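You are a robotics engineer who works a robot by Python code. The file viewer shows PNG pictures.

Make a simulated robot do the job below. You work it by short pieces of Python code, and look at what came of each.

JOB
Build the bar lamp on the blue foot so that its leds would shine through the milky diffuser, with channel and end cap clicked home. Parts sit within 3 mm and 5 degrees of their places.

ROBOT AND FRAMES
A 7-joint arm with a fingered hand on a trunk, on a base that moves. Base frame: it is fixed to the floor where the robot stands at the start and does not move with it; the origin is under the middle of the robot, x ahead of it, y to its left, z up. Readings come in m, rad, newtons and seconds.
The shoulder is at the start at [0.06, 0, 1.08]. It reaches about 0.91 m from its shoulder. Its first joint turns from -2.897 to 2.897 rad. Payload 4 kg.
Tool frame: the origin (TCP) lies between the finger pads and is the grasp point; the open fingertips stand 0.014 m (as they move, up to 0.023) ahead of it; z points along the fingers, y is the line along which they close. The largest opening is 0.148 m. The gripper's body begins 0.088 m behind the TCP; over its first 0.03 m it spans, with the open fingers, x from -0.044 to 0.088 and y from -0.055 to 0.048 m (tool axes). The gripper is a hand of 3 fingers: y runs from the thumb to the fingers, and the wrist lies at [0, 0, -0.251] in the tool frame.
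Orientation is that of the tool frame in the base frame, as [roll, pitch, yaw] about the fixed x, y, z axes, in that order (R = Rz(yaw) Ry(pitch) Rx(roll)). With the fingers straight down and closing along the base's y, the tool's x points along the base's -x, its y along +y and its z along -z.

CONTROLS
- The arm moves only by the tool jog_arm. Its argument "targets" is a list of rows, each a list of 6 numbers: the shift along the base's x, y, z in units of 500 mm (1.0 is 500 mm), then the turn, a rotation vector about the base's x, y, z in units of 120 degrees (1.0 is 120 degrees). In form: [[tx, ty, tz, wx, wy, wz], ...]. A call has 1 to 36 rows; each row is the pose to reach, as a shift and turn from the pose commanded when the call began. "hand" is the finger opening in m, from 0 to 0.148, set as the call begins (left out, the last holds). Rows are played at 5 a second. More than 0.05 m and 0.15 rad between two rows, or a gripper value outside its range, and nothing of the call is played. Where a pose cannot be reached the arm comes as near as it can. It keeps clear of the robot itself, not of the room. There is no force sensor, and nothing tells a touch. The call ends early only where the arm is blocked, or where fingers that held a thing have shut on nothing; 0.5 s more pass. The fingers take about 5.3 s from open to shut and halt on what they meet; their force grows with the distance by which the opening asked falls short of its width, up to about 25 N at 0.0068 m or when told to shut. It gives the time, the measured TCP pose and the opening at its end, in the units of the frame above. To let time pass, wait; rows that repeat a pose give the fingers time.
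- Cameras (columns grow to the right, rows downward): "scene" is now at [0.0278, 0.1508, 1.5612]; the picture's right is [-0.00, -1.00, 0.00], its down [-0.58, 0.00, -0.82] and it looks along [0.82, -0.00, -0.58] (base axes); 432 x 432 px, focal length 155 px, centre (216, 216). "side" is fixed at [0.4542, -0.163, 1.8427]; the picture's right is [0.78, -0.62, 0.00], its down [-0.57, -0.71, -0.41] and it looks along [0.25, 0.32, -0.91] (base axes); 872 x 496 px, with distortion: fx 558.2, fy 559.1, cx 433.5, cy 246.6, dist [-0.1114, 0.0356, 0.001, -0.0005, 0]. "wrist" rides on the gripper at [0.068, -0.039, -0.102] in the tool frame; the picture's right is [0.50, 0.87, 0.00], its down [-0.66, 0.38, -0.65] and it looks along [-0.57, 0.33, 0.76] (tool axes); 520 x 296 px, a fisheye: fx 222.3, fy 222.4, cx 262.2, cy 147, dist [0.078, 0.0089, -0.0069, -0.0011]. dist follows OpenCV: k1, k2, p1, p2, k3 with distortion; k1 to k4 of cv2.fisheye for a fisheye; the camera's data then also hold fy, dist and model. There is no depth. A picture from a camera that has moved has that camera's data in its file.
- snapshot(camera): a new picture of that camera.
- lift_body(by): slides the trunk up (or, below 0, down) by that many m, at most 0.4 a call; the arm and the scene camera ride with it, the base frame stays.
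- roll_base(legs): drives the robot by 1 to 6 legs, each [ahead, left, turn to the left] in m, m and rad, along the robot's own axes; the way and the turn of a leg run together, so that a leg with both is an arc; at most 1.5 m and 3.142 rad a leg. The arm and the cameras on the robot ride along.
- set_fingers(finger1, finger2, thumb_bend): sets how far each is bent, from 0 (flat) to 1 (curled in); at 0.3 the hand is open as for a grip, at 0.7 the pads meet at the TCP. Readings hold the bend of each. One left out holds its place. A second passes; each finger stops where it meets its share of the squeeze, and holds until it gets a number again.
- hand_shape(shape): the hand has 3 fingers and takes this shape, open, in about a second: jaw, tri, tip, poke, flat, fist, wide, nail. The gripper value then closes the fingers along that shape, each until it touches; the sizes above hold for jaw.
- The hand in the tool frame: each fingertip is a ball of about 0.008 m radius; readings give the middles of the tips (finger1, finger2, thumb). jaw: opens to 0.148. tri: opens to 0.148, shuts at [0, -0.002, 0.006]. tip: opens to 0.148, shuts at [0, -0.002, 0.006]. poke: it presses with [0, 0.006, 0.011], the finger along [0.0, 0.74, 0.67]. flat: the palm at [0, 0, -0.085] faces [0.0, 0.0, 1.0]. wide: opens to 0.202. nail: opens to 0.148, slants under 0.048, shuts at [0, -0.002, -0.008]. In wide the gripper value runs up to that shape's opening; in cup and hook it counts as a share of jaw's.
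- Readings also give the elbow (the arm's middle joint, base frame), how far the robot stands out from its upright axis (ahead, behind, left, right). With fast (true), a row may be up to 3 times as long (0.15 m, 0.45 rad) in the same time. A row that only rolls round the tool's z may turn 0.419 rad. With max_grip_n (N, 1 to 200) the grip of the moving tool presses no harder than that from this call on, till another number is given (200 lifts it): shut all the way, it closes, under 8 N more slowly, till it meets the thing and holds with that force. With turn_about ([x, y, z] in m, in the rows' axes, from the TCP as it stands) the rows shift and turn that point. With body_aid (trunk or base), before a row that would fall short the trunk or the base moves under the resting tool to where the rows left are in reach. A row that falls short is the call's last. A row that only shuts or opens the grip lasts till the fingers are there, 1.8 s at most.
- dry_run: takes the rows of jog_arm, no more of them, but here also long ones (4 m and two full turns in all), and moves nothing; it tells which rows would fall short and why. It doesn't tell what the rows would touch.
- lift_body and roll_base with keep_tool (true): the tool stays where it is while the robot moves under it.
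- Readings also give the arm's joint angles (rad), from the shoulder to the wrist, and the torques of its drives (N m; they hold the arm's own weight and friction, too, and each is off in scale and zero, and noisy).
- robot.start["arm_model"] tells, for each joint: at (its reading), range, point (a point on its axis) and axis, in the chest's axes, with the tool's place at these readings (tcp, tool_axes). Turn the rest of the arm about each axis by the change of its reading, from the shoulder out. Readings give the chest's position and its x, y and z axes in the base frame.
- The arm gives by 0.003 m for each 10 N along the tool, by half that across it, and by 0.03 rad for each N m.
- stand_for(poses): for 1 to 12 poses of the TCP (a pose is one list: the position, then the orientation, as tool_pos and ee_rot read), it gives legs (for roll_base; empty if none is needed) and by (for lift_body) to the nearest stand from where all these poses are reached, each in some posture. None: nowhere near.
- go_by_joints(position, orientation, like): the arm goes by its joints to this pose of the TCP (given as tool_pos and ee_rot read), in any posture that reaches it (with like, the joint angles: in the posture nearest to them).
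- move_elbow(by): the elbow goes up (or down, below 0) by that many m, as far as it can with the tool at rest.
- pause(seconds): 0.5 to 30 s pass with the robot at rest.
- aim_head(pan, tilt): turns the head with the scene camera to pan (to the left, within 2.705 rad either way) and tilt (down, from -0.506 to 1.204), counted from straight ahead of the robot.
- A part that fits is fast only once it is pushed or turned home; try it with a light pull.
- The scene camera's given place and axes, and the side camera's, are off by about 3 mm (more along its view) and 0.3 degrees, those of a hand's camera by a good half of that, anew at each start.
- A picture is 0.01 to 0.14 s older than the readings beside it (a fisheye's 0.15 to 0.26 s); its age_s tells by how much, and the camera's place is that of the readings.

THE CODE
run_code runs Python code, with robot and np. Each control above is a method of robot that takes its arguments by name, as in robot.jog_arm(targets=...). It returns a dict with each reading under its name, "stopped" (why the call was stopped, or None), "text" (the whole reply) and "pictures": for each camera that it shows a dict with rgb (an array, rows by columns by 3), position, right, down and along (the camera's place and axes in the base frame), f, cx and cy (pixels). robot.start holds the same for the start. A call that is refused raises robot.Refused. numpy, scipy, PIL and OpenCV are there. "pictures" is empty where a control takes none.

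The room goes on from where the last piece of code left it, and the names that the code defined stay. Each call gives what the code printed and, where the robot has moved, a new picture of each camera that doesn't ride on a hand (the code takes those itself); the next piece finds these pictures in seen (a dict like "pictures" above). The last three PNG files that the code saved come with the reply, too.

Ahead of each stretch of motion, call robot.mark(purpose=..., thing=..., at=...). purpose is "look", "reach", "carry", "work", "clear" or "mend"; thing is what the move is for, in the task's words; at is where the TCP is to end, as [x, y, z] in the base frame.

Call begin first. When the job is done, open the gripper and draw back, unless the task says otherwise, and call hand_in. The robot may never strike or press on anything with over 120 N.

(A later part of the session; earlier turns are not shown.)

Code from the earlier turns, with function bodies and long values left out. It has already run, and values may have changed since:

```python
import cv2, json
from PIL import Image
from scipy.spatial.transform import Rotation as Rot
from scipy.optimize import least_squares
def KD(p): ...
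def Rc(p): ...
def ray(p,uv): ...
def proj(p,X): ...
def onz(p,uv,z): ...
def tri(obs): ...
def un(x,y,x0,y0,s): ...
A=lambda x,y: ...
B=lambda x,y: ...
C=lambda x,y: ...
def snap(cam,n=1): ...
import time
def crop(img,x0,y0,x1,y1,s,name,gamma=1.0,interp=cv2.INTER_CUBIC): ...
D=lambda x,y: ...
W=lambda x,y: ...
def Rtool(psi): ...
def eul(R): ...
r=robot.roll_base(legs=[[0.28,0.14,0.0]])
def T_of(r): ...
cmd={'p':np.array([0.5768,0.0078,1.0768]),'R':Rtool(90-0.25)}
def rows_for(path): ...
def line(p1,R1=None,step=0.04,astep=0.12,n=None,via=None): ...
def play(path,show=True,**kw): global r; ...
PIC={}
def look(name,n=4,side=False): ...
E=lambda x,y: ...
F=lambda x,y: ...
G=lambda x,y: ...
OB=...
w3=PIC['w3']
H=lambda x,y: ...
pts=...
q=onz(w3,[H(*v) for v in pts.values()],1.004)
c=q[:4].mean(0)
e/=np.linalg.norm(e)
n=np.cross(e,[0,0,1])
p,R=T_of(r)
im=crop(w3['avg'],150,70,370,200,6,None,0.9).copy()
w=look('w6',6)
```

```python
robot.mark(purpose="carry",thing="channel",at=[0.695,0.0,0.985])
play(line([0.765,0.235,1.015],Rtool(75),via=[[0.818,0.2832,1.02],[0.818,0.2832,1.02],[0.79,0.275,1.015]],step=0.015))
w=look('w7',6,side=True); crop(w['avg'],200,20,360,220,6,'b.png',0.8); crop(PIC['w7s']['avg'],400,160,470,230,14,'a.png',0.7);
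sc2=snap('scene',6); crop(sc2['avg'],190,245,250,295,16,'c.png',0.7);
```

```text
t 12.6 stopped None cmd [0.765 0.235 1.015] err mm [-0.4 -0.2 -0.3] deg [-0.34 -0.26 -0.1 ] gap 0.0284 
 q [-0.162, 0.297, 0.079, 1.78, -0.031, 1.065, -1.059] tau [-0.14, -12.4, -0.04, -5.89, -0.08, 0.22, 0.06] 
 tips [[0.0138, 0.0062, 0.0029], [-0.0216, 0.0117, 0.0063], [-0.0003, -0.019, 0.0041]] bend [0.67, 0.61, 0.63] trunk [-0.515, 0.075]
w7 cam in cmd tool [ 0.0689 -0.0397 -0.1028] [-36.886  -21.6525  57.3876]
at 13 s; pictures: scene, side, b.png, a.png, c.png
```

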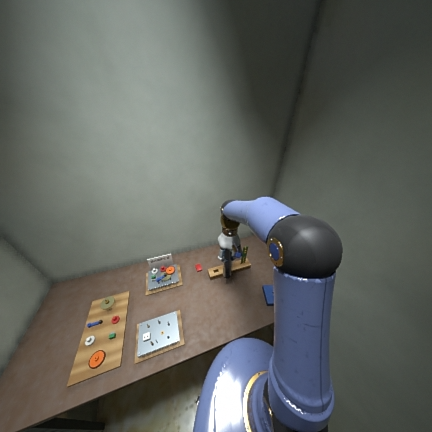

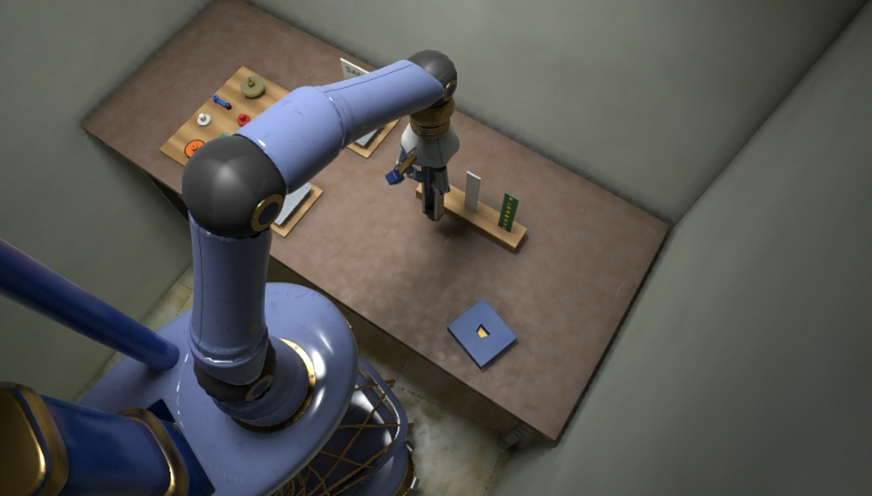

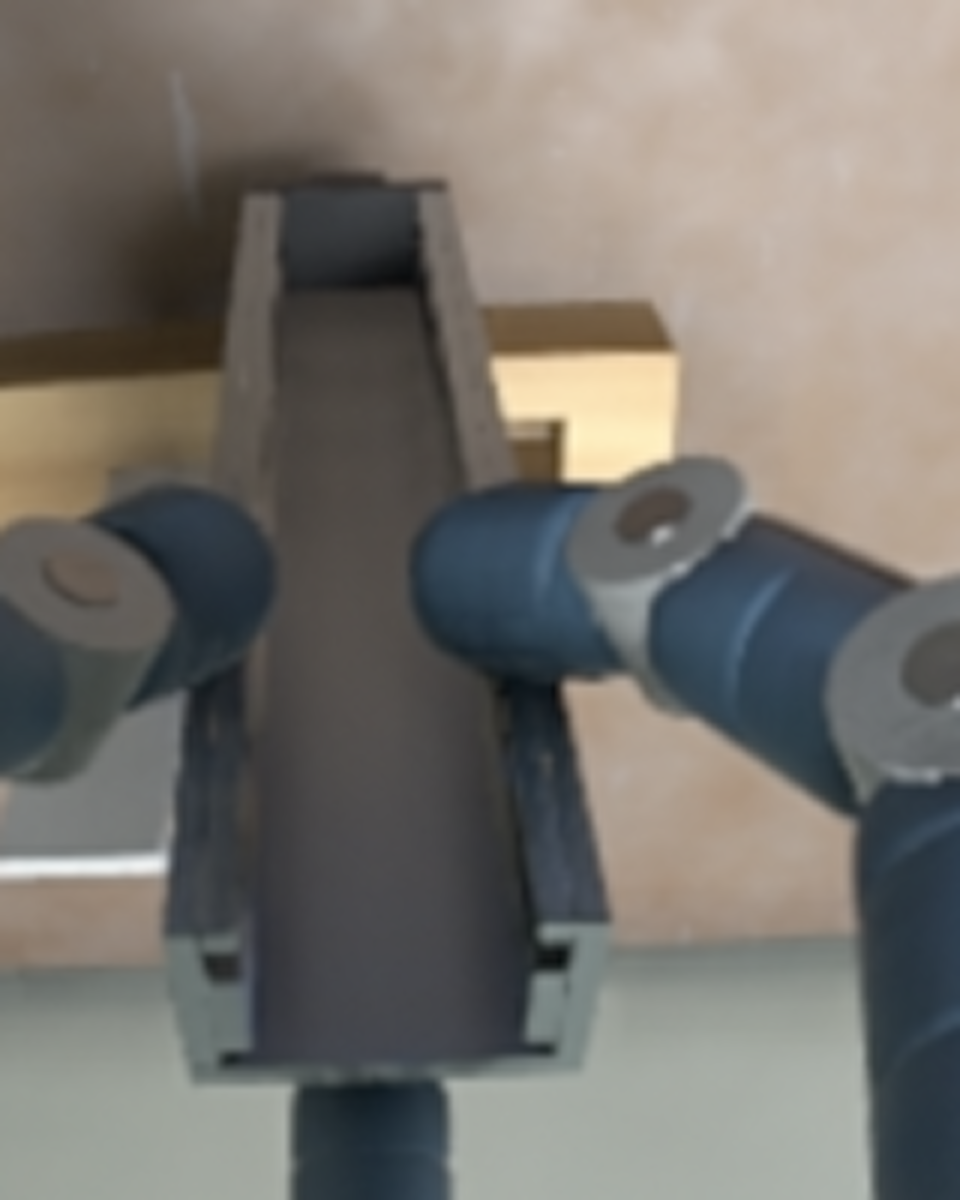

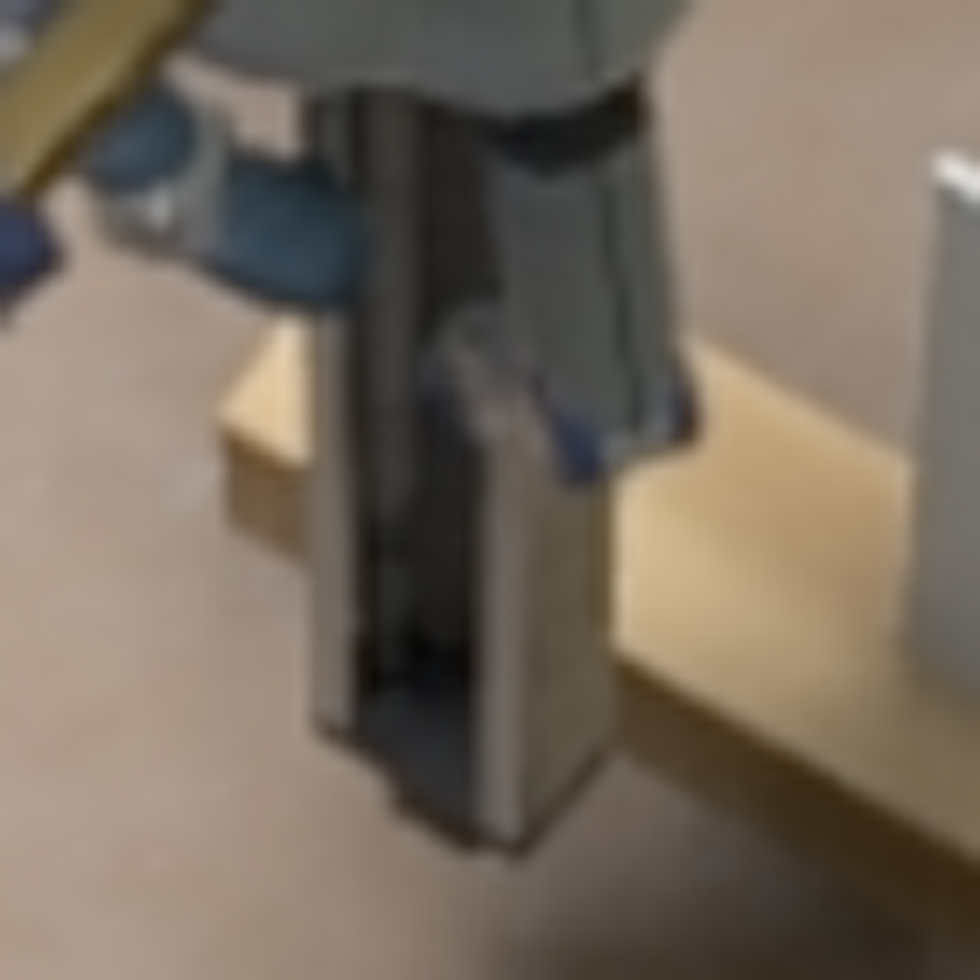

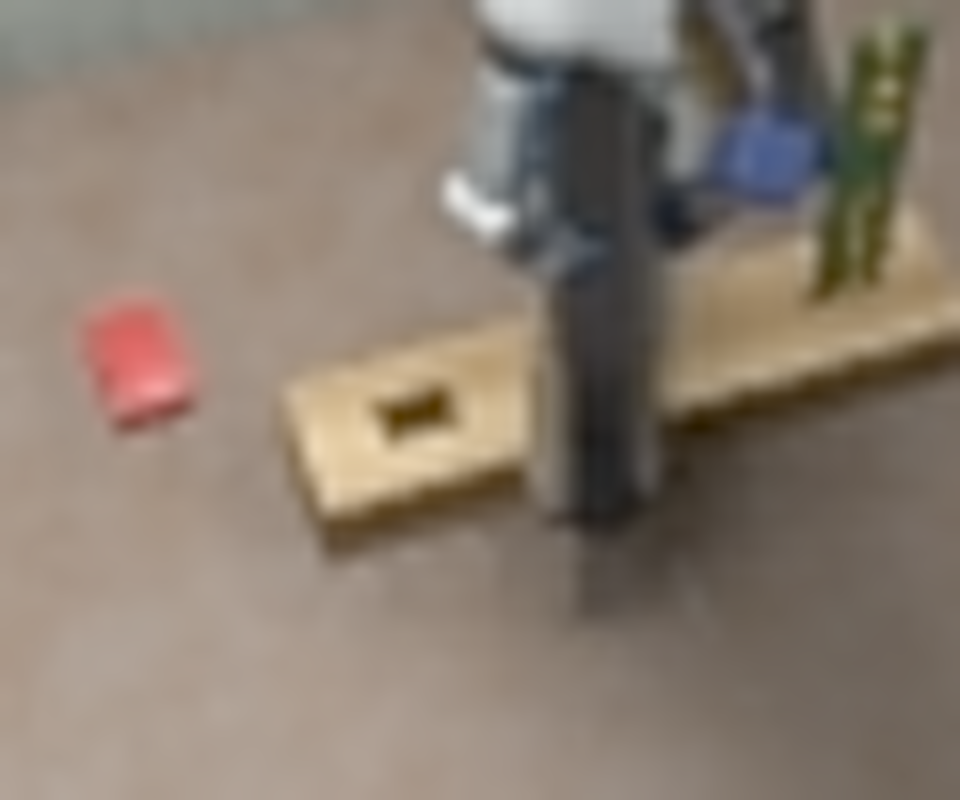

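```python
play(line([0.693,0.036,0.996],Rtool(60),via=[[0.715,0.16,1.012]],step=0.03))
w=look('w8',8,side=True); crop(w['avg'],160,0,340,130,7,'b.png',0.8); crop(PIC['w8s']['avg'],435,280,525,375,11,'a.png',0.7); crop(w['avg'],210,35,320,210,6,'c.png',0.7);
```

```text
t 14.9 stopped None cmd [0.693 0.036 0.996] err mm [-1.3 -1.5 -0.5] deg [0.14 0.05 0.  ] gap 0.0284 
 q [0.164, 0.145, -0.131, 2.054, 0.026, 0.946, -1.361] tau [-0.46, -9.97, 0.04, -6.05, -0.12, 0.21, 0.09] 
 tips [[0.0121, 0.0042, 0.0022], [-0.0199, 0.0123, 0.0058], [-0.0003, -0.019, 0.0041]] bend [0.69, 0.61, 0.62] trunk [-0.515, 0.075]
w8 cam in cmd tool [ 0.0681 -0.0402 -0.103 ] [-37.0272 -21.1945  57.426 ]
at 15 s; pictures: scene, side, b.png, a.png, c.png
```

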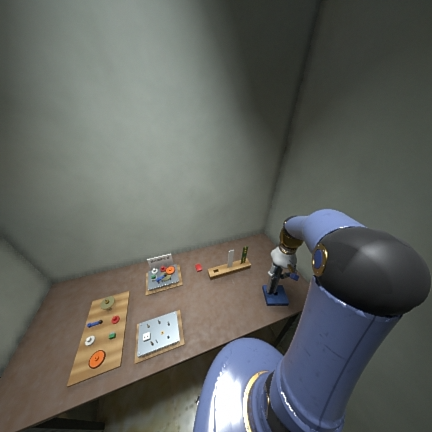

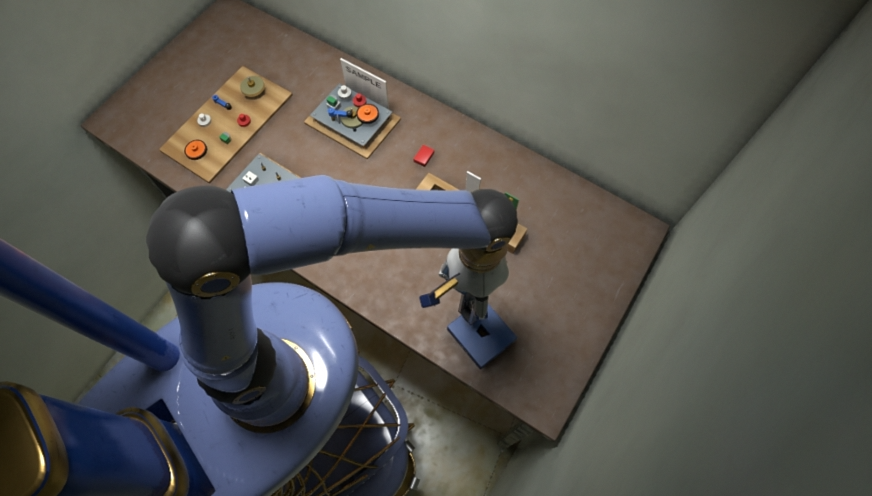

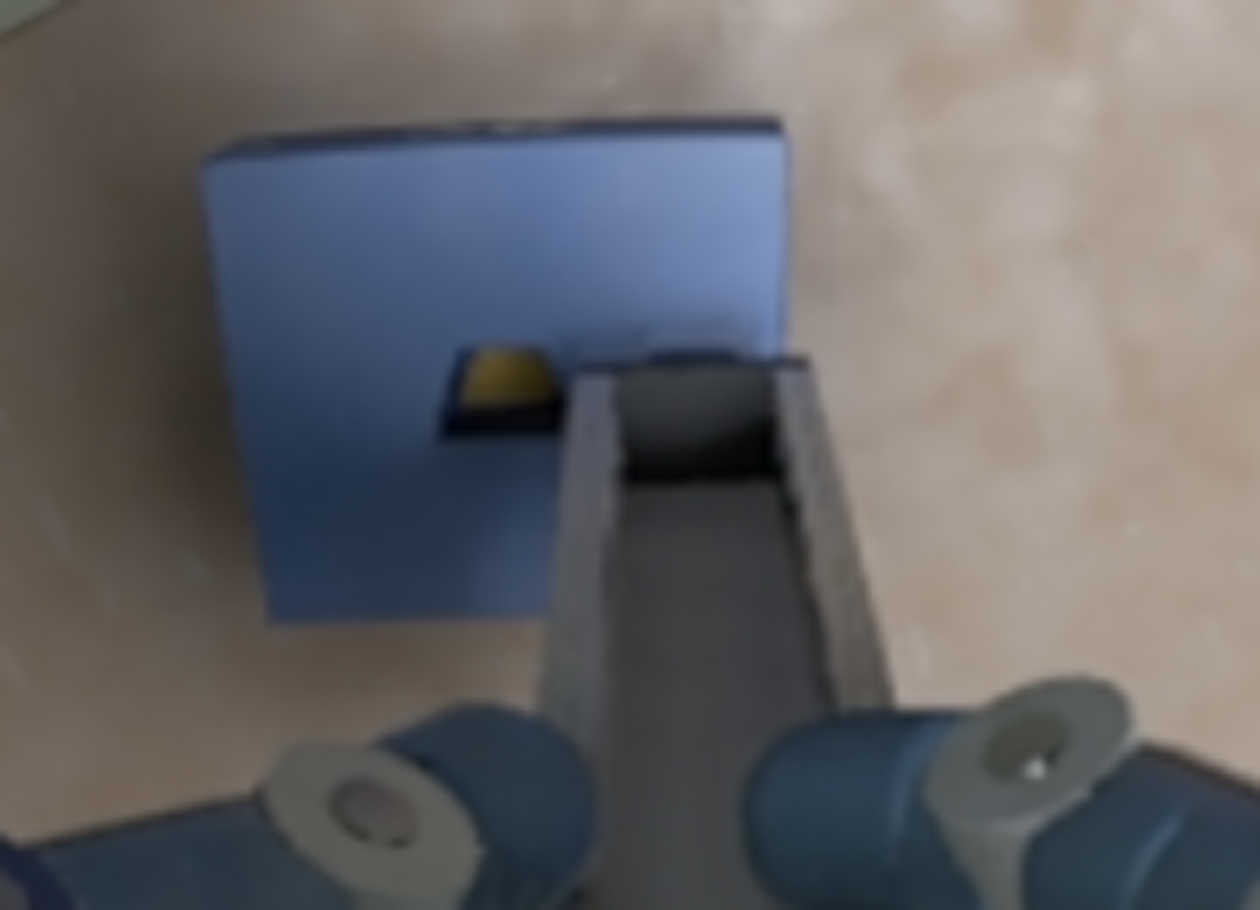

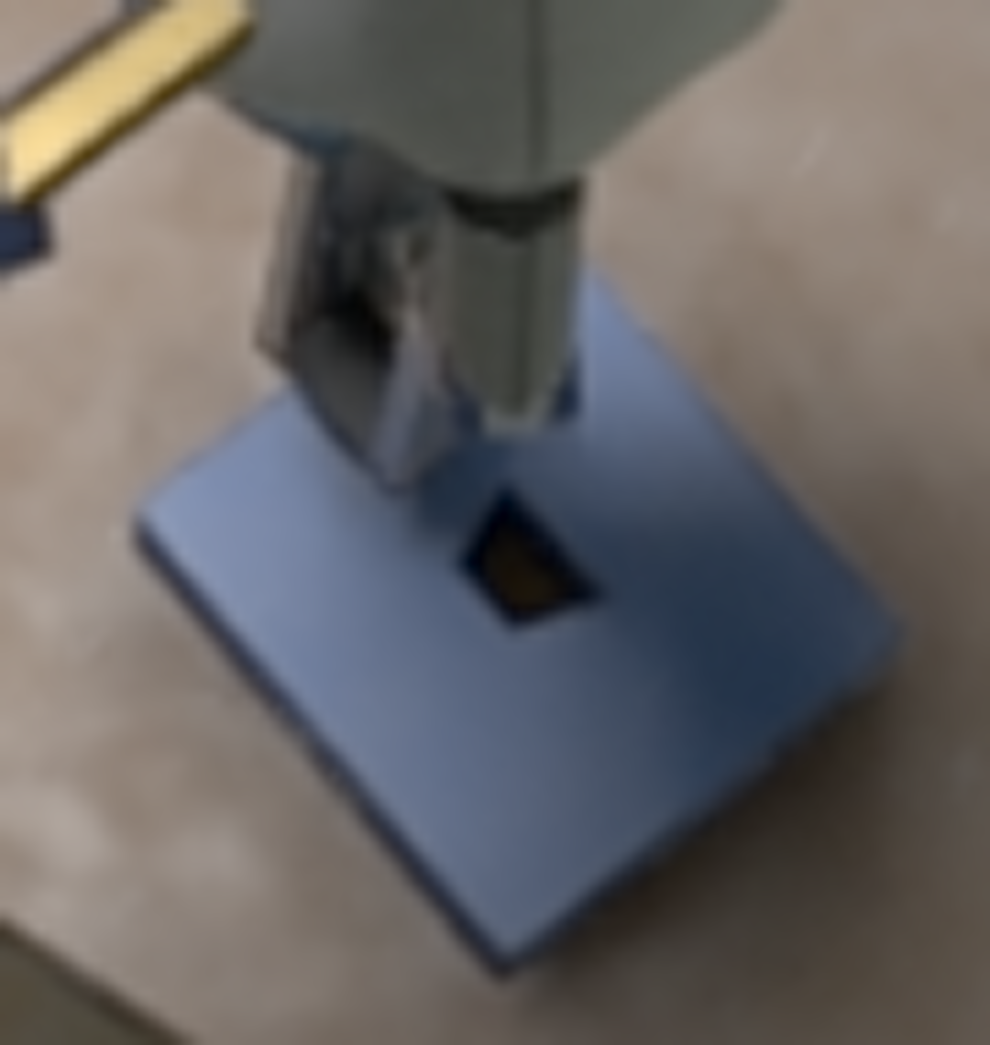

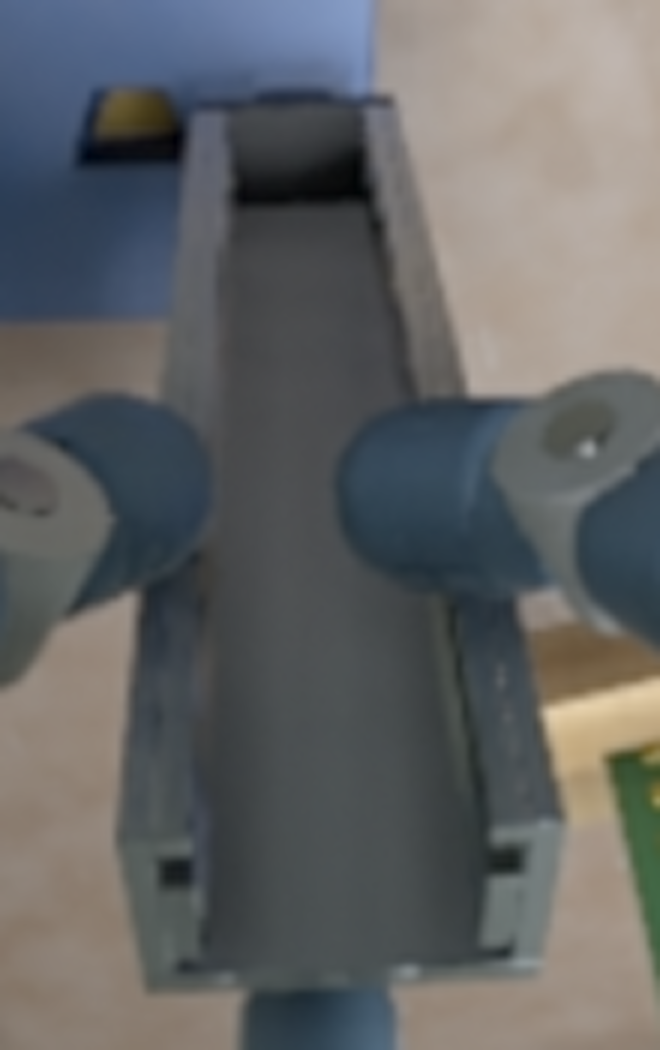

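```python
from scipy.ndimage import map_coordinates, spline_filter
V={}; PR={}   # values, priors (mean, sigma); lengths in mm, angles in deg
def setv(k,v,s):
    V[k]=np.array(v,float); PR[k]=(np.array(v,float),np.ones(len(v))*np.array(s,float))
def rot(v): return Rot.from_rotvec(np.radians(v)).as_matrix()
def poseR(v): return rot([v[3],v[4],0])@rot([0,0,v[5]])
setv('he',[0]*6,[2,2,2,.2,.2,.2]); setv('sidecam',[0]*6,[3,3,5,.3,.3,.3])
def cam(name):
    p=PIC[name]
    if '_R' not in p: p['_R']=Rc(p)
    R=p['_R']; o=np.array(p['position'])*1e3
    if p.get('model')=='fisheye':
        k='c_'+name
        if k not in V: setv(k,[0]*6,[1,1,1,.15,.15,.15])
        d=V['he']+V[k]
    else: d=V['sidecam']
    return o+R@d[:3],R@rot(d[3:])
def camp(name):
    o,R=cam(name); p=dict(PIC[name]); p.update(position=o,right=R[:,0],down=R[:,1],along=R[:,2]); return p   # mm
def rect(a,b,z): return np.array([[a,b,z],[a,-b,z],[-a,-b,z],[-a,b,z]],float)  # FL FR NR NL
def loop(P,pre): return {pre+n:(P[i],P[(i+1)%4]) for i,n in enumerate('FRNL')}
def m_foot():
    a,b,h,x0,x1,w0_,w1_,dep=V['d_foot']; E={}
    E.update(loop(rect(a,b,0),'t')); E.update(loop(rect(a,b,-h),'b'))
    s=np.array([[x1,w1_,0],[x1,-w1_,0],[x0,-w0_,0],[x0,w0_,0]]); E.update(loop(s,'s')); E.update(loop(s-[0,0,dep],'f')); return E
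def m_box(k):
    def f():
        a,b,h=V[k][:3]; T=rect(a,b,0);Bm=rect(a,b,-h); E={}; E.update(loop(T,'t')); E.update(loop(Bm,'b'))
        for i,n in enumerate(('FL','FR','NR','NL')): E['v'+n]=(T[i],Bm[i])
        return E
    return f
def m_ch():
    a,b,h,pl,g,rb,d0,d1,l0,l1=V['d_ch']; E=m_box('d_ch')(); P=lambda *v:np.array(v,float)
    for s,n in((1,'L'),(-1,'R')):
        E['d0'+n]=(P(d0,s*rb,0),P(d0,s*g,0)); E['d1'+n]=(P(d1,s*rb,0),P(d1,s*g,0)); E['dg'+n]=(P(d0,s*g,0),P(d1,s*g,0))
        E['l0'+n]=(P(l0,s*rb,0),P(l0,s*g,0)); E['lg'+n]=(P(l0,s*g,0),P(l1,s*g,0)); E['rib'+n]=(P(d1,s*rb,0),P(l0,s*rb,0))
        E['lip'+n]=(P(-a,s*rb,0),P(-a,s*b,0)); E['vl'+n]=(P(-a,s*rb,0),P(-a,s*rb,-h+pl)); E['lb'+n]=(P(-a,s*rb,-h+pl),P(-a,s*b,-h+pl))
    E['l1']=(P(l1,g,0),P(l1,-g,0)); E['floor']=(P(l1,rb,-h+pl),P(l1,-rb,-h+pl))
    return E
MOD={'foot':m_foot,'rack':m_box('d_rack'),'ch':m_ch,'led':m_box('d_led'),'dif':m_box('d_dif'),'cap':m_box('d_cap')}
def edges(obj):
    v=V[obj]; R=poseR(v); return {k:(R@a+v[:3],R@b+v[:3]) for k,(a,b) in MOD[obj.split('_')[0]]().items()}
def find(name,A_,B_,t0,t1,rng=1.5,minc=6):
    p=camp(name); P=PIC[name]
    if '_s' not in P: P['_s']=[spline_filter(P['avg'][...,c].astype(float),3) for c in range(3)]
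    e=proj(p,np.array([A_+(B_-A_)*t0,A_+(B_-A_)*t1])); n=int(max(2,min(60,np.linalg.norm(e[1]-e[0])+1)))
    t=np.linspace(t0,t1,n)[:,None]; uv=proj(p,A_+(B_-A_)*t); d=proj(p,A_+(B_-A_)*(t+1e-3))-uv; d/=np.linalg.norm(d,axis=1)[:,None]; nn=np.c_[-d[:,1],d[:,0]]
    s=np.arange(-rng-.5,rng+.501,0.05); q=uv[:,None]+s[None,:,None]*nn[:,None]
    I=np.stack([map_coordinates(P['_s'][c],[q[...,1],q[...,0]],order=3,prefilter=False,mode='nearest') for c in range(3)],-1)
    g=np.linalg.norm(I[:,20:]-I[:,:-20],axis=-1); s=s[10:-10]; out=[]
    Hh,Ww=P['avg'].shape[:2]
    for i in range(n):
        if not(2<uv[i,0]<Ww-3 and 2<uv[i,1]<Hh-3): continue
        pk=[j for j in range(1,len(s)-1) if g[i,j]>=g[i,j-1] and g[i,j]>g[i,j+1] and g[i,j]>minc]
        if pk: j=max(pk,key=lambda j:g[i,j]); out.append(uv[i]+s[j]*nn[i])
    return np.array(out).reshape(-1,2)
def parse(spec):
    o=[]
    for s in spec.split():
        a=s.split(':'); o.append((a[0],float(a[1]) if len(a)>1 else .15,float(a[2]) if len(a)>1 else .85))
    return o
def camrays(name,uv):
    p=dict(PIC[name]); p.update(right=[1,0,0],down=[0,1,0],along=[0,0,1]); return ray(p,uv)
FOUND={}
def fit(obs,free,rngs=(2.5,1.5,1.0),verbose=True,pts=(),extra=None):
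    for name,_,_ in obs: cam(name)
    for rng in rngs:
        M=[]
        for name,obj,spec in obs:
            Ed=edges(obj); FOUND[name,obj]=[]
            for k,t0,t1 in parse(spec):
                uv=find(name,*Ed[k],t0,t1,rng)
                if len(uv): M.append((name,obj,k,camrays(name,uv))); FOUND[name,obj].append(uv)
        def put(x):
            i=0
            for k in free: V[k]=x[i:i+len(V[k])].copy(); i+=len(V[k])
        def res(x,det=False):
            put(x); cc={};ee={};out=[]
            for name,obj,k,rs in M:
                if name not in cc: cc[name]=cam(name)
                if obj not in ee: ee[obj]=edges(obj)
                o,R=cc[name]; a,b=ee[obj][k]; n=np.cross(a-o,b-o); n/=np.linalg.norm(n)
                e=rs@(R.T@n)*PIC[name]['f']
                out.append(e if det else np.sign(e)*np.sqrt(np.log1p((e/.35)**2))*.35/np.sqrt(.2**2+len(e)*.08**2))
            if det: return out
            for name,obj,X,uv in pts: out.append((proj(camp(name),poseR(V[obj])@np.array(X() if callable(X) else X,float)+V[obj][:3])-uv)/.4)
            if extra: out.append(np.atleast_1d(extra()))
            return np.concatenate(out+[(V[k]-PR[k][0])/PR[k][1] for k in free])
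        x0=np.concatenate([V[k] for k in free])
        sol=least_squares(lambda d:res(x0+d),np.zeros(len(x0)),method='lm',max_nfev=12*(len(x0)+1),diff_step=None); xs=x0+sol.x; put(xs)
    sg=np.sqrt(np.diag(np.linalg.inv(sol.jac.T@sol.jac))); i=0
    if verbose:
        for k in free:
            print(k,np.round(V[k],2),'+-',np.round(sg[i:i+len(V[k])],2)); i+=len(V[k])
        if verbose>1:
            last=None
            for (name,obj,k,rs),e in zip(M,res(xs,True)):
                if (name,obj)!=last: print('\n ',name,obj,end=': '); last=(name,obj)
                print(f'{k} {np.median(e):+.2f}/{e.std():.2f}',end='  ')
            print()
def show(name,objs,box,s,fn,gamma=0.8):
    im=crop(PIC[name]['avg'],*box,s,None,gamma).copy(); p=camp(name); tr=lambda uv:np.int32(((uv+.5-box[:2])*s-.5)*16)
    for obj,spec in objs:
        Ed=edges(obj)
        for k in ([a for a,_,_ in parse(spec)] if spec else Ed):
            a,b=Ed[k]; cv2.polylines(im,[tr(proj(p,a+(b-a)*np.linspace(0,1,20)[:,None]))],False,(255,255,0),1,cv2.LINE_AA,4)
        for uv in FOUND.get((name,obj),[]):
            for q in tr(uv): cv2.circle(im,tuple(int(v) for v in q),24,(255,0,255),-1,cv2.LINE_AA,4)
    Image.fromarray(im).save(fn)
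flat=[5,5,5,.001,.001,3]
setv('d_foot',[45,50,22,-8.5,8.5,8,13.5,15],[2,2,3,2,2,2,2,5]); setv('foot',[699.5,-0.7,822.5,0,0,0],flat)
setv('d_rack',[25,120,30],[3,3,3]); setv('rack',[849,209,830,0,0,18.2],flat)
setv('d_ch',[10.77,17.6,174,3,14.75,11.65,-8.25,-4.45,5.65,8.2],[1,1,5,2,1,1,1,1,1,1]); setv('ch_0',[822.5,285.5,1004,0,0,18.3],[5,5,5,.05,.05,3])
I8=lambda x,y:un(x,y,160,0,7); J8=lambda x,y:un(x,y,210,35,6)
setv('ch_8',[699,36,1028,0,0,0],[10,10,10,5,5,5])
cc=lambda i,z: (lambda: rect(V['d_ch'][0],V['d_ch'][1],-z*V['d_ch'][2])[i])
fc=lambda i:(lambda: rect(V['d_foot'][0],V['d_foot'][1],0)[i]); rc=lambda i:(lambda: rect(V['d_rack'][0],V['d_rack'][1],0)[i])
K3=lambda x,y:un(x,y,140,20,7)
P0=[('w8','ch_8',cc(0,0),J8(541,982)),('w8','ch_8',cc(1,0),J8(146,993)),('w8','ch_8',cc(2,0),J8(118,835)),('w8','ch_8',cc(3,0),J8(563,820)),('w8','ch_8',cc(2,1),I8(574,364)),('w8','ch_8',cc(3,1),I8(808,357)),
('w8','foot',fc(1),I8(270,626)),('w8','foot',fc(2),I8(203,166)),('w8','foot',fc(3),I8(787,137)),
('sd0','foot',fc(0),B(425,103)),('sd0','foot',fc(1),B(700,420)),('sd0','foot',fc(2),B(408,655)),('sd0','foot',fc(3),B(137,335)),
('w0','foot',fc(0),W(355,342)),('w0','foot',fc(1),W(97,252)),('w0','foot',fc(2),W(187,112)),('w0','foot',fc(3),W(462,212)),
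('w1','foot',fc(0),un(712,373,0,0,3)),('w1','foot',fc(1),un(571,308,0,0,3)),('w1','foot',fc(3),un(778,260,0,0,3)),
('w3','rack',rc(3),K3(1074,120)),('w3','rack',rc(0),K3(1057,380)),('w3','rack',rc(2),un(340,149,0,0,3)),('w2','rack',rc(0),E(483,328))]
for k,i in(('chFL',0),('chFR',1),('chNR',2),('chNL',3)): P0+=[(c,'ch_0',cc(i,0),uv) for c,uv in OB[k]]
for k,i in(('rNL',3),('rNR',2),('rFR',1)): P0+=[(c,'rack',rc(i),uv) for c,uv in OB[k]]
for n in('w0','w1','w2','w3','w8'): cam(n)
free0=['he','sidecam','foot','d_foot','rack','d_rack','ch_0','ch_8','d_ch']+['c_'+n for n in('w0','w1','w2','w3','w8')]
t=time.time(); fit([],free0,rngs=(1,),pts=P0); print(time.time()-t)
show('w8',[('foot',''),('ch_8','')],(180,10,330,210),6,'a.png')
show('w3',[('rack',''),('ch_0','')],(105,20,305,165),7,'b.png')
show('w1',[('rack',''),('ch_0',''),('foot','')],(180,50,345,260),6,'c.png')
```

```text
he [ 0.38 -1.01 -0.7   0.02  0.07  0.1 ] +- [1.48 1.5  1.54 0.13 0.14 0.14]
sidecam [-0.74 -0.3  -2.16  0.06  0.07 -0.02] +- [2.47 2.54 2.83 0.15 0.15 0.15]
foot [700.66   0.08 821.89   0.    -0.     0.22] +- [1.61 1.59 2.09 0.   0.   0.22]
d_foot [44.91 49.72 22.   -8.5   8.5   8.   13.5  15.  ] +- [0.28 0.28 3.   2.   2.   2.   2.   5.  ]
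rack [847.92 209.55 831.34  -0.    -0.    18.3 ] +- [1.73 1.69 1.99 0.   0.   0.19]
d_rack [ 24.95 120.01  30.  ] +- [0.26 0.45 3.  ]
ch_0 [ 822.44  286.07 1001.92   -0.     -0.     18.17] +- [1.7  1.61 1.86 0.05 0.05 0.36]
ch_8 [ 701.55   39.24 1027.26   -1.7     1.97    0.85] +- [1.72 1.55 1.89 0.23 0.39 0.42]
d_ch [ 11.16  17.83 171.48   3.    14.75  11.65  -8.25  -4.45   5.65   8.2 ] +- [0.14 0.16 3.15 2.   1.   1.   1.   1.   1.   1.  ]
c_w0 [-0.08  0.44 -0.36 -0.1   0.   -0.1 ] +- [0.91 0.93 0.97 0.11 0.11 0.13]
c_w1 [-0.15 -0.2  -0.6   0.04 -0.02  0.02] +- [0.81 0.83 0.85 0.11 0.11 0.11]
c_w2 [-0.78 -0.19  0.29  0.1  -0.07  0.06] +- [0.7  0.7  0.82 0.12 0.12 0.12]
c_w3 [ 0.26 -0.44  0.02 -0.01  0.    0.05] +- [0.71 0.7  0.8  0.12 0.12 0.12]
c_w8 [ 0.85  0.14  0.47 -0.03  0.13  0.03] +- [0.81 0.82 0.9  0.13 0.13 0.14]
1.1943140029907227
at 15 s; pictures: a.png, b.png, c.png
```

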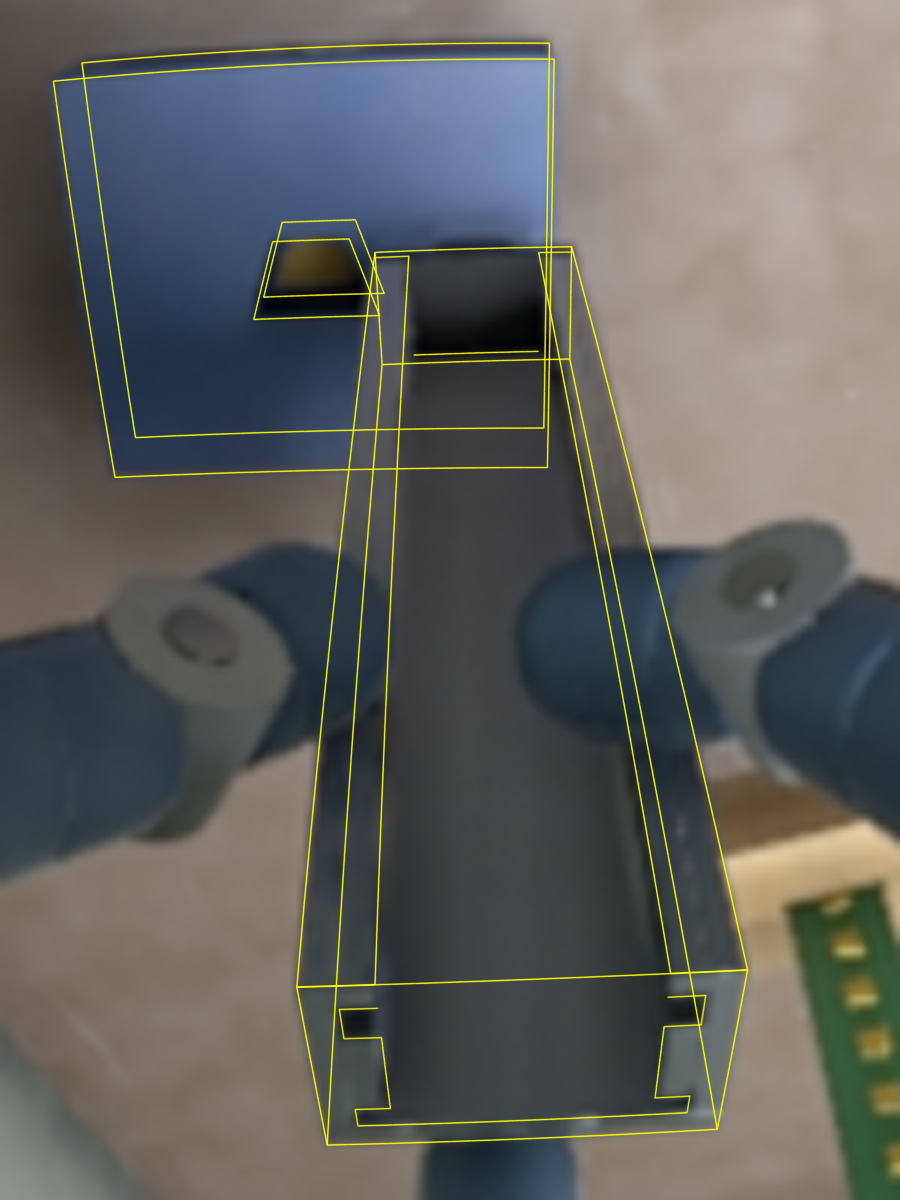

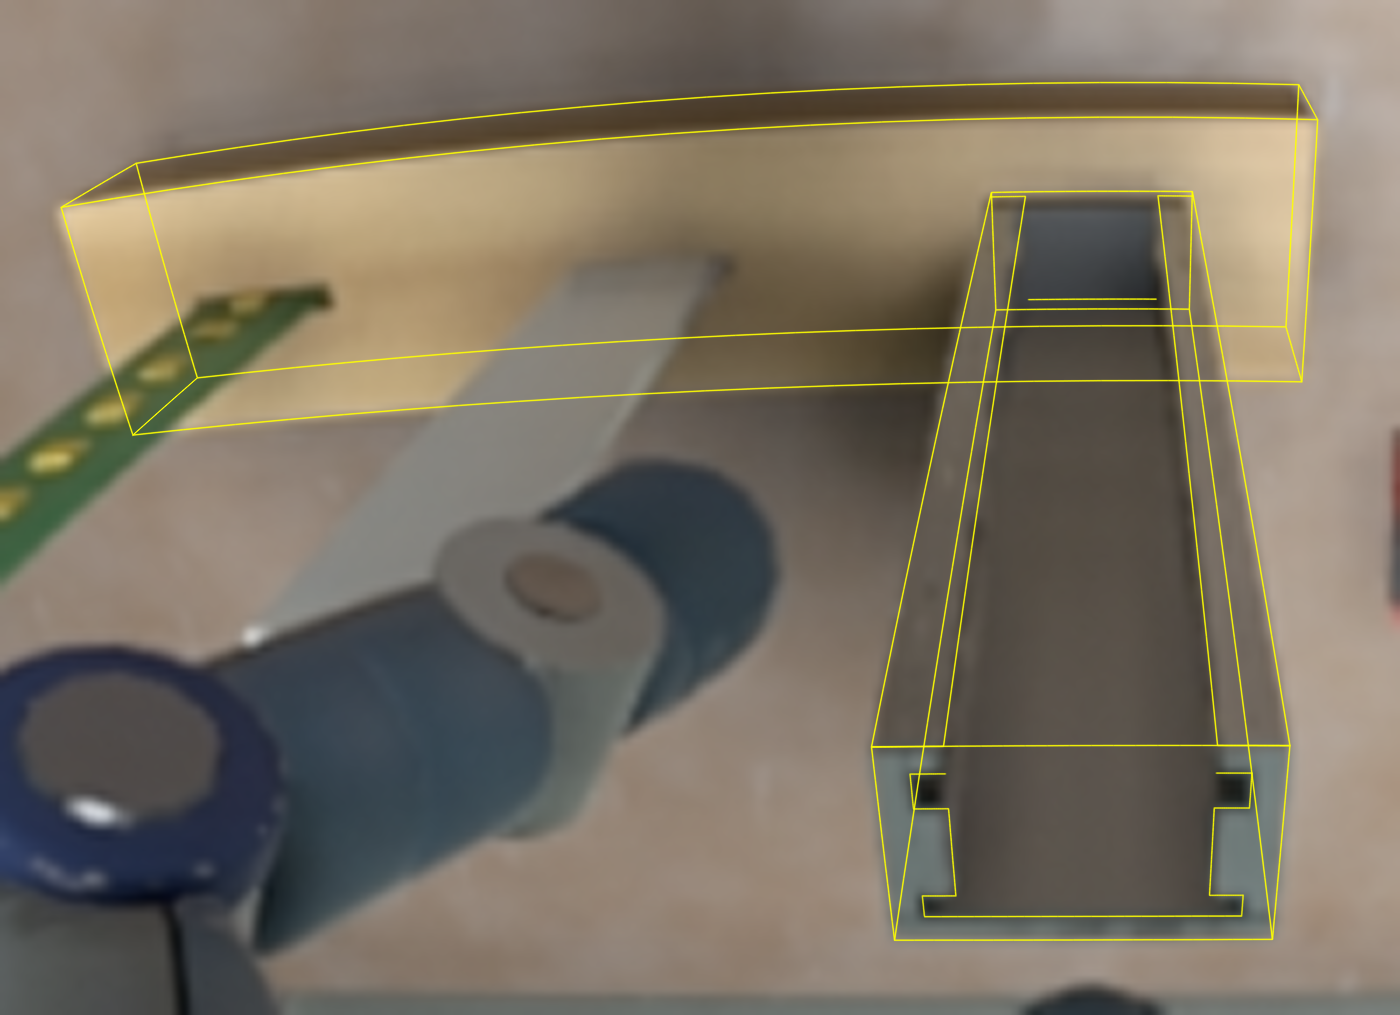

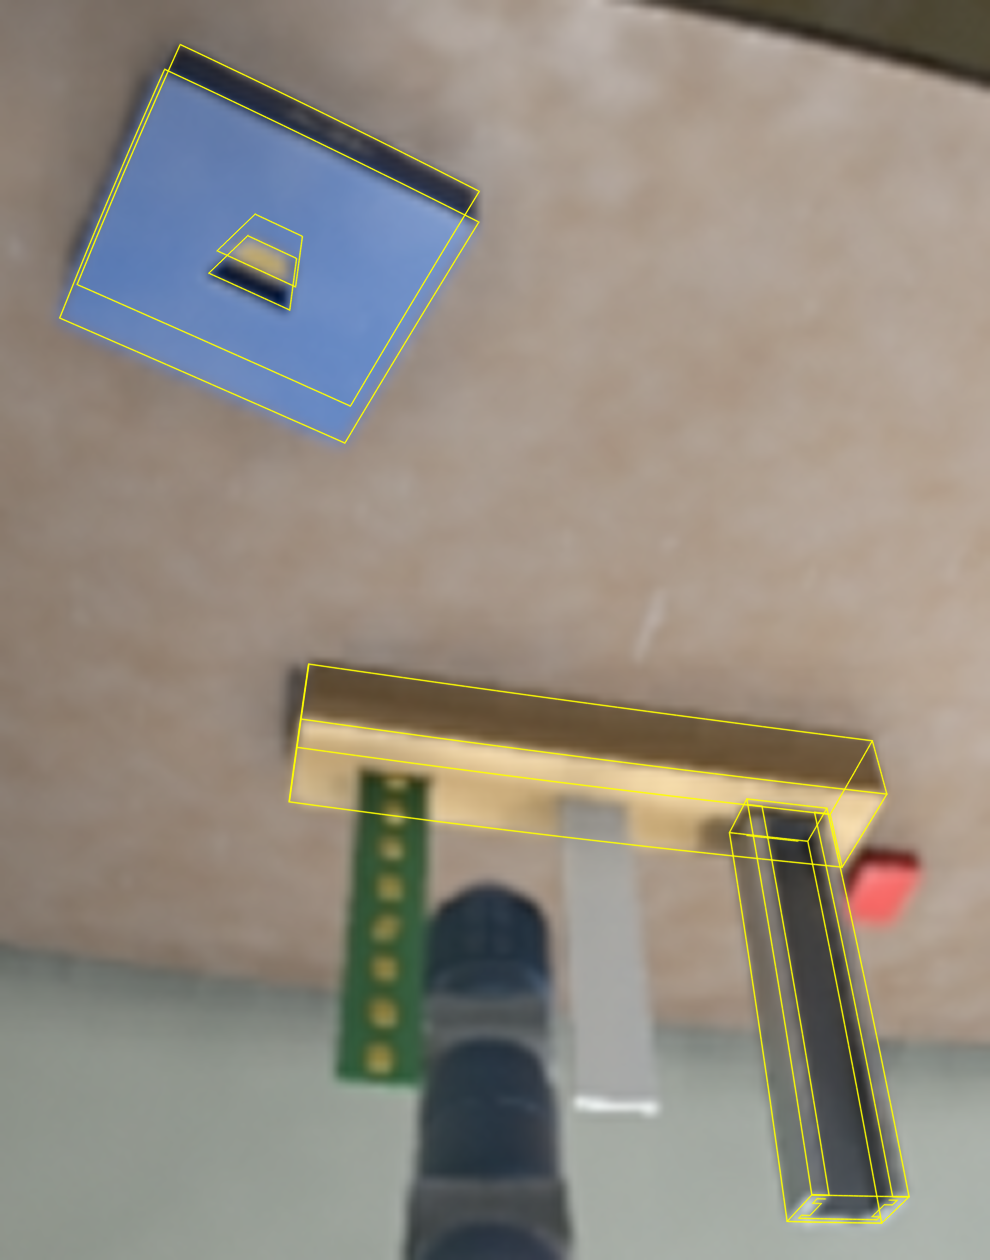

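```python
V['d_ch'][2]=168
setv('d_led',[0.8,14.3,160],[.3,1,.01]); setv('d_dif',[1.5,14.3,160],[.4,1,.01]); setv('d_cap',[21,14,6],[2,2,2])
setv('led_0',[868,133,970,0,0,18.3],[5,5,5,2,2,2]); setv('dif_0',[844.2,208.7,969.5,0,0,18.3],[5,5,5,2,2,2]); setv('cap_0',[862,384,813,0,0,23],[5,5,5,.001,.001,5])
L3=lambda x,y:un(x,y,62,52,11)
P1=[('w3','led_0',[0,-14.3,0],L3(70,725)),('w3','led_0',[0,14.3,0],L3(332,702)),('w3','led_0',[0,-14.3,-138],L3(785,122)),('w1','led_0',[0,-14.3,0],F(138,745)),('sd0','led_0',[0,-14.3,0],A(832,560)),('sd0','led_0',[0,-14.3,-138],A(775,786)),('w1','led_0',[0,-14.3,-138],F(180,232)),
('sd0','dif_0',[0,0,0],A(518,386)),('w2','dif_0',[0,0,0],G(663,780)),('w1','dif_0',[0,0,0],F(607,792)),('w2','dif_0',[-1.5,-14.3,-138],G(750,287)),('sd0','dif_0',[-1.5,-14.3,-138],A(535,645))]
for k,(a,b) in {'capNR':(-21,-14),'capNL':(-21,14),'capFR':(21,-14),'capFL':(21,14)}.items(): P1+=[(c,'cap_0',[a,b,0],uv) for c,uv in OB[k]]
fit([],['led_0','dif_0','cap_0'],rngs=(1,),pts=P1)
prof='tF tL tR lipL:.25:.75 lipR:.25:.75 d0L:.35:.65 d0R:.35:.65 d1L:.35:.65 d1R:.35:.65 dgL:.35:.65 dgR:.35:.65 ribL ribR l0L:.3:.6 l0R:.3:.6 l1:.04:.12 l1:.88:.96'
OBS0=[('sd0','foot','tF tR tN tL sF sR sN sL fF:.25:.7'),('sd0','rack','tN bN tR tL:.1:.6 tF:.3:.42 tF:.6:.75 tF:.9:.98'),('sd0','ch_0','tF tL tR vFR vNL:.05:.7 bN'),
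('sd0','led_0','vNL:.1:.8 vFR:.1:.8 tF'),('sd0','dif_0','vNL:.1:.8 vFR:.1:.8 tF tN'),('w8s','cap_0','tF tL tN tR'),
('w0','foot','tF tR tL tN bN'),('w0','rack','tN:.02:.2 tN:.65:.98 bN:.02:.2 bN:.65:.98'),
('w1','foot','tF tR tL tN bN sF sN fF'),('w1','rack','tN:.03:.97 bN:.03:.97 tR tL tF:.28:.42 tF:.6:.72'),('w1','ch_0','vFR:.05:.8 vNL:.05:.7 tF'),('w1','led_0','vNR:.05:.8 vNL:.6:.8 tF:.4:.9'),('w1','dif_0','vFR:.3:.8 vNL:.3:.8 tF tN'),('w1','cap_0','tF tL tN'),
('w2','rack','tN:.03:.97 bN:.03:.3 bN:.7:.97 tL tR:.2:.9 tF:.25:.4'),('w2','ch_0','tF tL tR lipL:.3:.7 lipR:.3:.7 vNR:.05:.6 vNL:.05:.95 bN floor ribL ribR l1:.2:.8'),('w2','dif_0','vNR:.05:.8 tF tN'),('w2','cap_0','tF tR tN:.15:.6 bN:.15:.6'),
('w3','rack','tN:.03:.97 bN:.03:.3 bN:.75:.97 tL tR tF:.58:.72'),('w3','ch_0',prof+' vNR:.03:.5 vNL:.03:.95 bN floor'),('w3','led_0','vNR:.05:.8 vFL:.05:.8 tF tN'),('w3','dif_0','vNR:.08:.8 vFL:.35:.8'),
('w8','foot','tN:.05:.95 tR:.05:.95 tL:.05:.35 tF:.5:.95 sF:.25:.85 sR sN fF:.25:.75'),('w8','ch_8',prof+' vNR:.02:.12 vNR:.45:.95 vNL:.02:.12 vNL:.42:.95 bN:.04:.22 bN:.78:.96 floor lbL:.3:.7 lbR:.3:.7'),
('w8s','ch_8','bN:.05:.95 vNL:.75:.97')]
freeA=free0+['led_0','dif_0','cap_0','d_led','d_dif','d_cap']
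tablez=lambda:[(V['foot'][2]-V['d_foot'][2]-V['rack'][2]+V['d_rack'][2])/.1]
t=time.time(); fit(OBS0,freeA,rngs=(1.5,1.0),verbose=2,extra=tablez); print(time.time()-t)
show('w8',[('foot','tN tR tL tF sF sR sN sL'),('ch_8','')],(180,10,330,210),6,'a.png')
show('w8s',[('foot','tN tR tL tF sF sR sN sL'),('ch_8','bN bL bR bF vNL vNR')],(435,280,525,375),10,'b.png')
show('sd0',[('rack',''),('ch_0',''),('led_0',''),('dif_0',''),('cap_0','')],(405,128,535,260),8,'c.png')
```

```text
led_0 [869.51 132.89 969.25  -0.11  -1.05  17.61] +- [0.41 0.34 0.42 0.22 0.24 0.91]
dif_0 [844.23 208.97 968.67   0.71  -1.92  18.51] +- [0.68 0.38 0.85 0.27 0.35 1.99]
cap_0 [862.38 384.15 811.58   0.    -0.    21.63] +- [0.68 0.74 1.19 0.   0.   0.69]
he [ 0.66 -1.12 -1.12  0.    0.15  0.24] +- [1.25 1.29 1.35 0.09 0.09 0.11]
sidecam [ 1.22 -1.84 -2.49 -0.03 -0.07 -0.09] +- [1.72 1.76 2.25 0.08 0.08 0.11]
foot [700.43   0.14 822.67   0.    -0.     0.1 ] +- [1.27 1.23 1.5  0.   0.   0.17]
d_foot [44.94 49.82 24.21 -8.8   8.15  7.6  13.48 14.2 ] +- [0.13 0.13 0.33 0.15 0.13 0.29 0.3  0.49]
rack [847.48 210.65 830.82   0.    -0.    18.13] +- [1.36 1.33 1.49 0.   0.   0.13]
d_rack [ 25.13 120.25  32.38] +- [0.09 0.28 0.25]
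ch_0 [ 822.22  286.66 1001.97   -0.02    0.     18.09] +- [1.36 1.35 1.42 0.05 0.05 0.2 ]
ch_8 [ 701.87   39.31 1027.98   -1.5     2.46    1.2 ] +- [1.28 1.27 1.46 0.15 0.15 0.22]
d_ch [ 10.84  17.95 169.63   5.75  14.91  12.1   -8.79  -4.76   5.55   8.14] +- [0.06 0.07 0.69 0.35 0.08 0.06 0.09 0.08 0.1  0.09]
c_w0 [ 0.06  0.36  0.03 -0.1   0.01 -0.08] +- [0.9  0.85 0.94 0.09 0.11 0.1 ]
c_w1 [ 0.18 -0.79 -0.57  0.04 -0.07 -0.12] +- [0.73 0.73 0.64 0.09 0.09 0.08]
c_w2 [-1.01  0.09 -0.4   0.15 -0.01  0.14] +- [0.6  0.61 0.6  0.08 0.09 0.08]
c_w3 [ 0.27 -0.74  0.23 -0.06  0.07  0.18] +- [0.64 0.62 0.61 0.08 0.09 0.08]
c_w8 [ 0.68  0.79  0.42 -0.02  0.09  0.02] +- [0.74 0.72 0.65 0.12 0.13 0.13]
led_0 [869.19 132.99 968.05   0.5   -1.16  18.78] +- [1.31 1.29 1.42 0.15 0.17 0.42]
dif_0 [841.96 209.72 970.95   0.36  -1.87  16.89] +- [1.32 1.31 1.43 0.15 0.2  0.48]
cap_0 [862.38 386.46 809.34   0.    -0.    22.2 ] +- [1.56 1.59 1.68 0.   0.   0.63]
d_led [  1.02  13.9  160.  ] +- [0.08 0.11 0.01]
d_dif [  1.5   13.83 160.  ] +- [0.08 0.1  0.01]
d_cap [21.62 14.31  0.37] +- [0.14 0.15 0.57]

  sd0 foot: tF +0.24/0.12  tR -0.05/0.03  tN +0.05/0.05  tL +0.41/0.19  sF -0.17/0.04  sR +0.06/0.34  sN +0.17/0.22  sL -0.16/0.06  fF +0.40/0.08  
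  sd0 rack: tN +0.00/0.07  bN +0.00/0.11  tR -0.04/0.12  tL +0.00/0.06  tF -0.08/0.08  tF -0.11/0.10  tF -0.08/0.09  
  sd0 ch_0: tF -0.10/0.03  tL -0.07/0.05  tR -0.20/0.09  vFR +0.13/0.22  vNL -0.03/0.23  bN +0.05/0.11  
  sd0 led_0: vNL +0.11/0.10  vFR -0.00/0.09  tF +0.70/0.09  
  sd0 dif_0: vNL -0.20/0.27  vFR +0.19/0.38  tF -0.25/0.07  tN -0.17/0.07  
  w8s cap_0: tF +0.03/0.05  tL +0.04/0.07  tN -0.05/0.10  tR -0.05/0.04  
  w0 foot: tF -0.15/0.08  tR -0.04/0.12  tL -0.05/0.20  tN -0.14/0.10  bN +0.07/0.15  
  w0 rack: tN -0.05/0.12  tN +0.05/0.15  bN -0.10/0.09  bN +0.00/0.13  
  w1 foot: tF -0.06/0.10  tR -0.04/0.08  tL -0.10/0.04  tN -0.09/0.08  bN +0.05/0.12  sF +0.05/0.07  sN +0.05/0.14  fF -0.15/0.11  
  w1 rack: tN -0.06/0.16  bN -0.21/0.19  tR -0.14/0.19  tL -0.16/0.17  tF -0.18/0.28  tF -0.02/0.12  
  w1 ch_0: vFR +0.01/0.12  vNL -0.07/0.18  tF +0.83/0.53  
  w1 led_0: vNR -0.03/0.14  vNL -0.15/0.13  tF +0.10/0.06  
  w1 dif_0: vFR -0.04/0.33  vNL +0.03/0.18  tF +0.16/0.16  tN +0.55/0.14  
  w1 cap_0: tF -0.00/0.16  tL -0.04/0.10  tN -0.24/0.19  
  w2 rack: tN -0.05/0.12  bN +0.13/0.09  bN -0.01/0.04  tL +0.09/0.18  tR +0.09/0.12  tF +0.25/0.26  
  w2 ch_0: tF -0.32/0.06  tL -0.04/0.13  tR +0.37/0.02  lipL -0.19/0.02  lipR +0.47/0.05  vNR -0.15/0.33  vNL -0.09/0.13  bN +0.10/0.09  floor +0.02/0.11  ribL +0.18/0.09  ribR -0.45/0.06  l1 -0.01/0.04  
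  w2 dif_0: vNR -0.10/0.14  tF +0.10/0.11  tN +0.02/0.03  
  w2 cap_0: tF +0.04/0.11  tR +0.06/0.12  tN -0.00/0.06  bN +0.09/0.06  
  w3 rack: tN -0.04/0.10  bN -0.05/0.11  bN +0.19/0.10  tL -0.06/0.18  tR +0.01/0.14  tF +0.27/0.12  
  w3 ch_0: tF +0.25/0.06  tL -0.00/0.19  tR -0.24/0.16  lipL -0.10/0.33  lipR -0.22/0.05  d0L +0.06/0.03  d0R +0.15/0.00  d1L +0.03/0.00  d1R +0.13/0.03  dgL +0.09/0.05  dgR -0.44/0.15  ribL -0.07/0.08  ribR -0.09/0.30  l0L -0.02/0.00  l0R +0.28/0.03  l1 -0.43/0.17  l1 -0.27/0.10  vNR -0.09/0.25  vNL +0.05/0.12  bN -0.06/0.04  floor -0.01/0.04  
  w3 led_0: vNR +0.01/0.09  vFL -0.01/0.08  tF -0.20/0.10  tN +0.01/0.05  
  w3 dif_0: vNR +0.07/0.19  vFL +0.08/0.19  
  w8 foot: tN +0.02/0.12  tR -0.02/0.22  tL +0.04/0.36  tF -0.10/0.18  sF +0.00/0.06  sR +0.09/0.11  sN -0.14/0.21  
  w8 ch_8: tF -0.11/0.20  tL -0.05/0.19  tR +0.13/0.10  lipL -0.23/0.35  lipR -0.00/0.12  d0L +0.03/0.03  d0R -0.03/0.00  d1L +0.13/0.02  d1R +0.04/0.03  dgL -0.25/0.12  dgR +0.08/0.10  ribL +0.00/0.13  ribR +0.43/0.66  l0L +0.13/0.02  l0R -0.12/0.10  l1 +0.21/0.32  l1 +0.36/0.02  vNR -0.09/0.15  vNR -0.04/0.25  vNL -0.09/0.14  vNL +0.05/0.12  bN -0.14/0.11  bN +0.00/0.06  floor +0.07/0.09  lbL +0.34/0.06  lbR -0.06/0.04  
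  w8s ch_8: bN +0.37/0.58  vNL +0.08/0.20  
18.430464506149292
at 15 s; pictures: a.png, b.png, c.png
```

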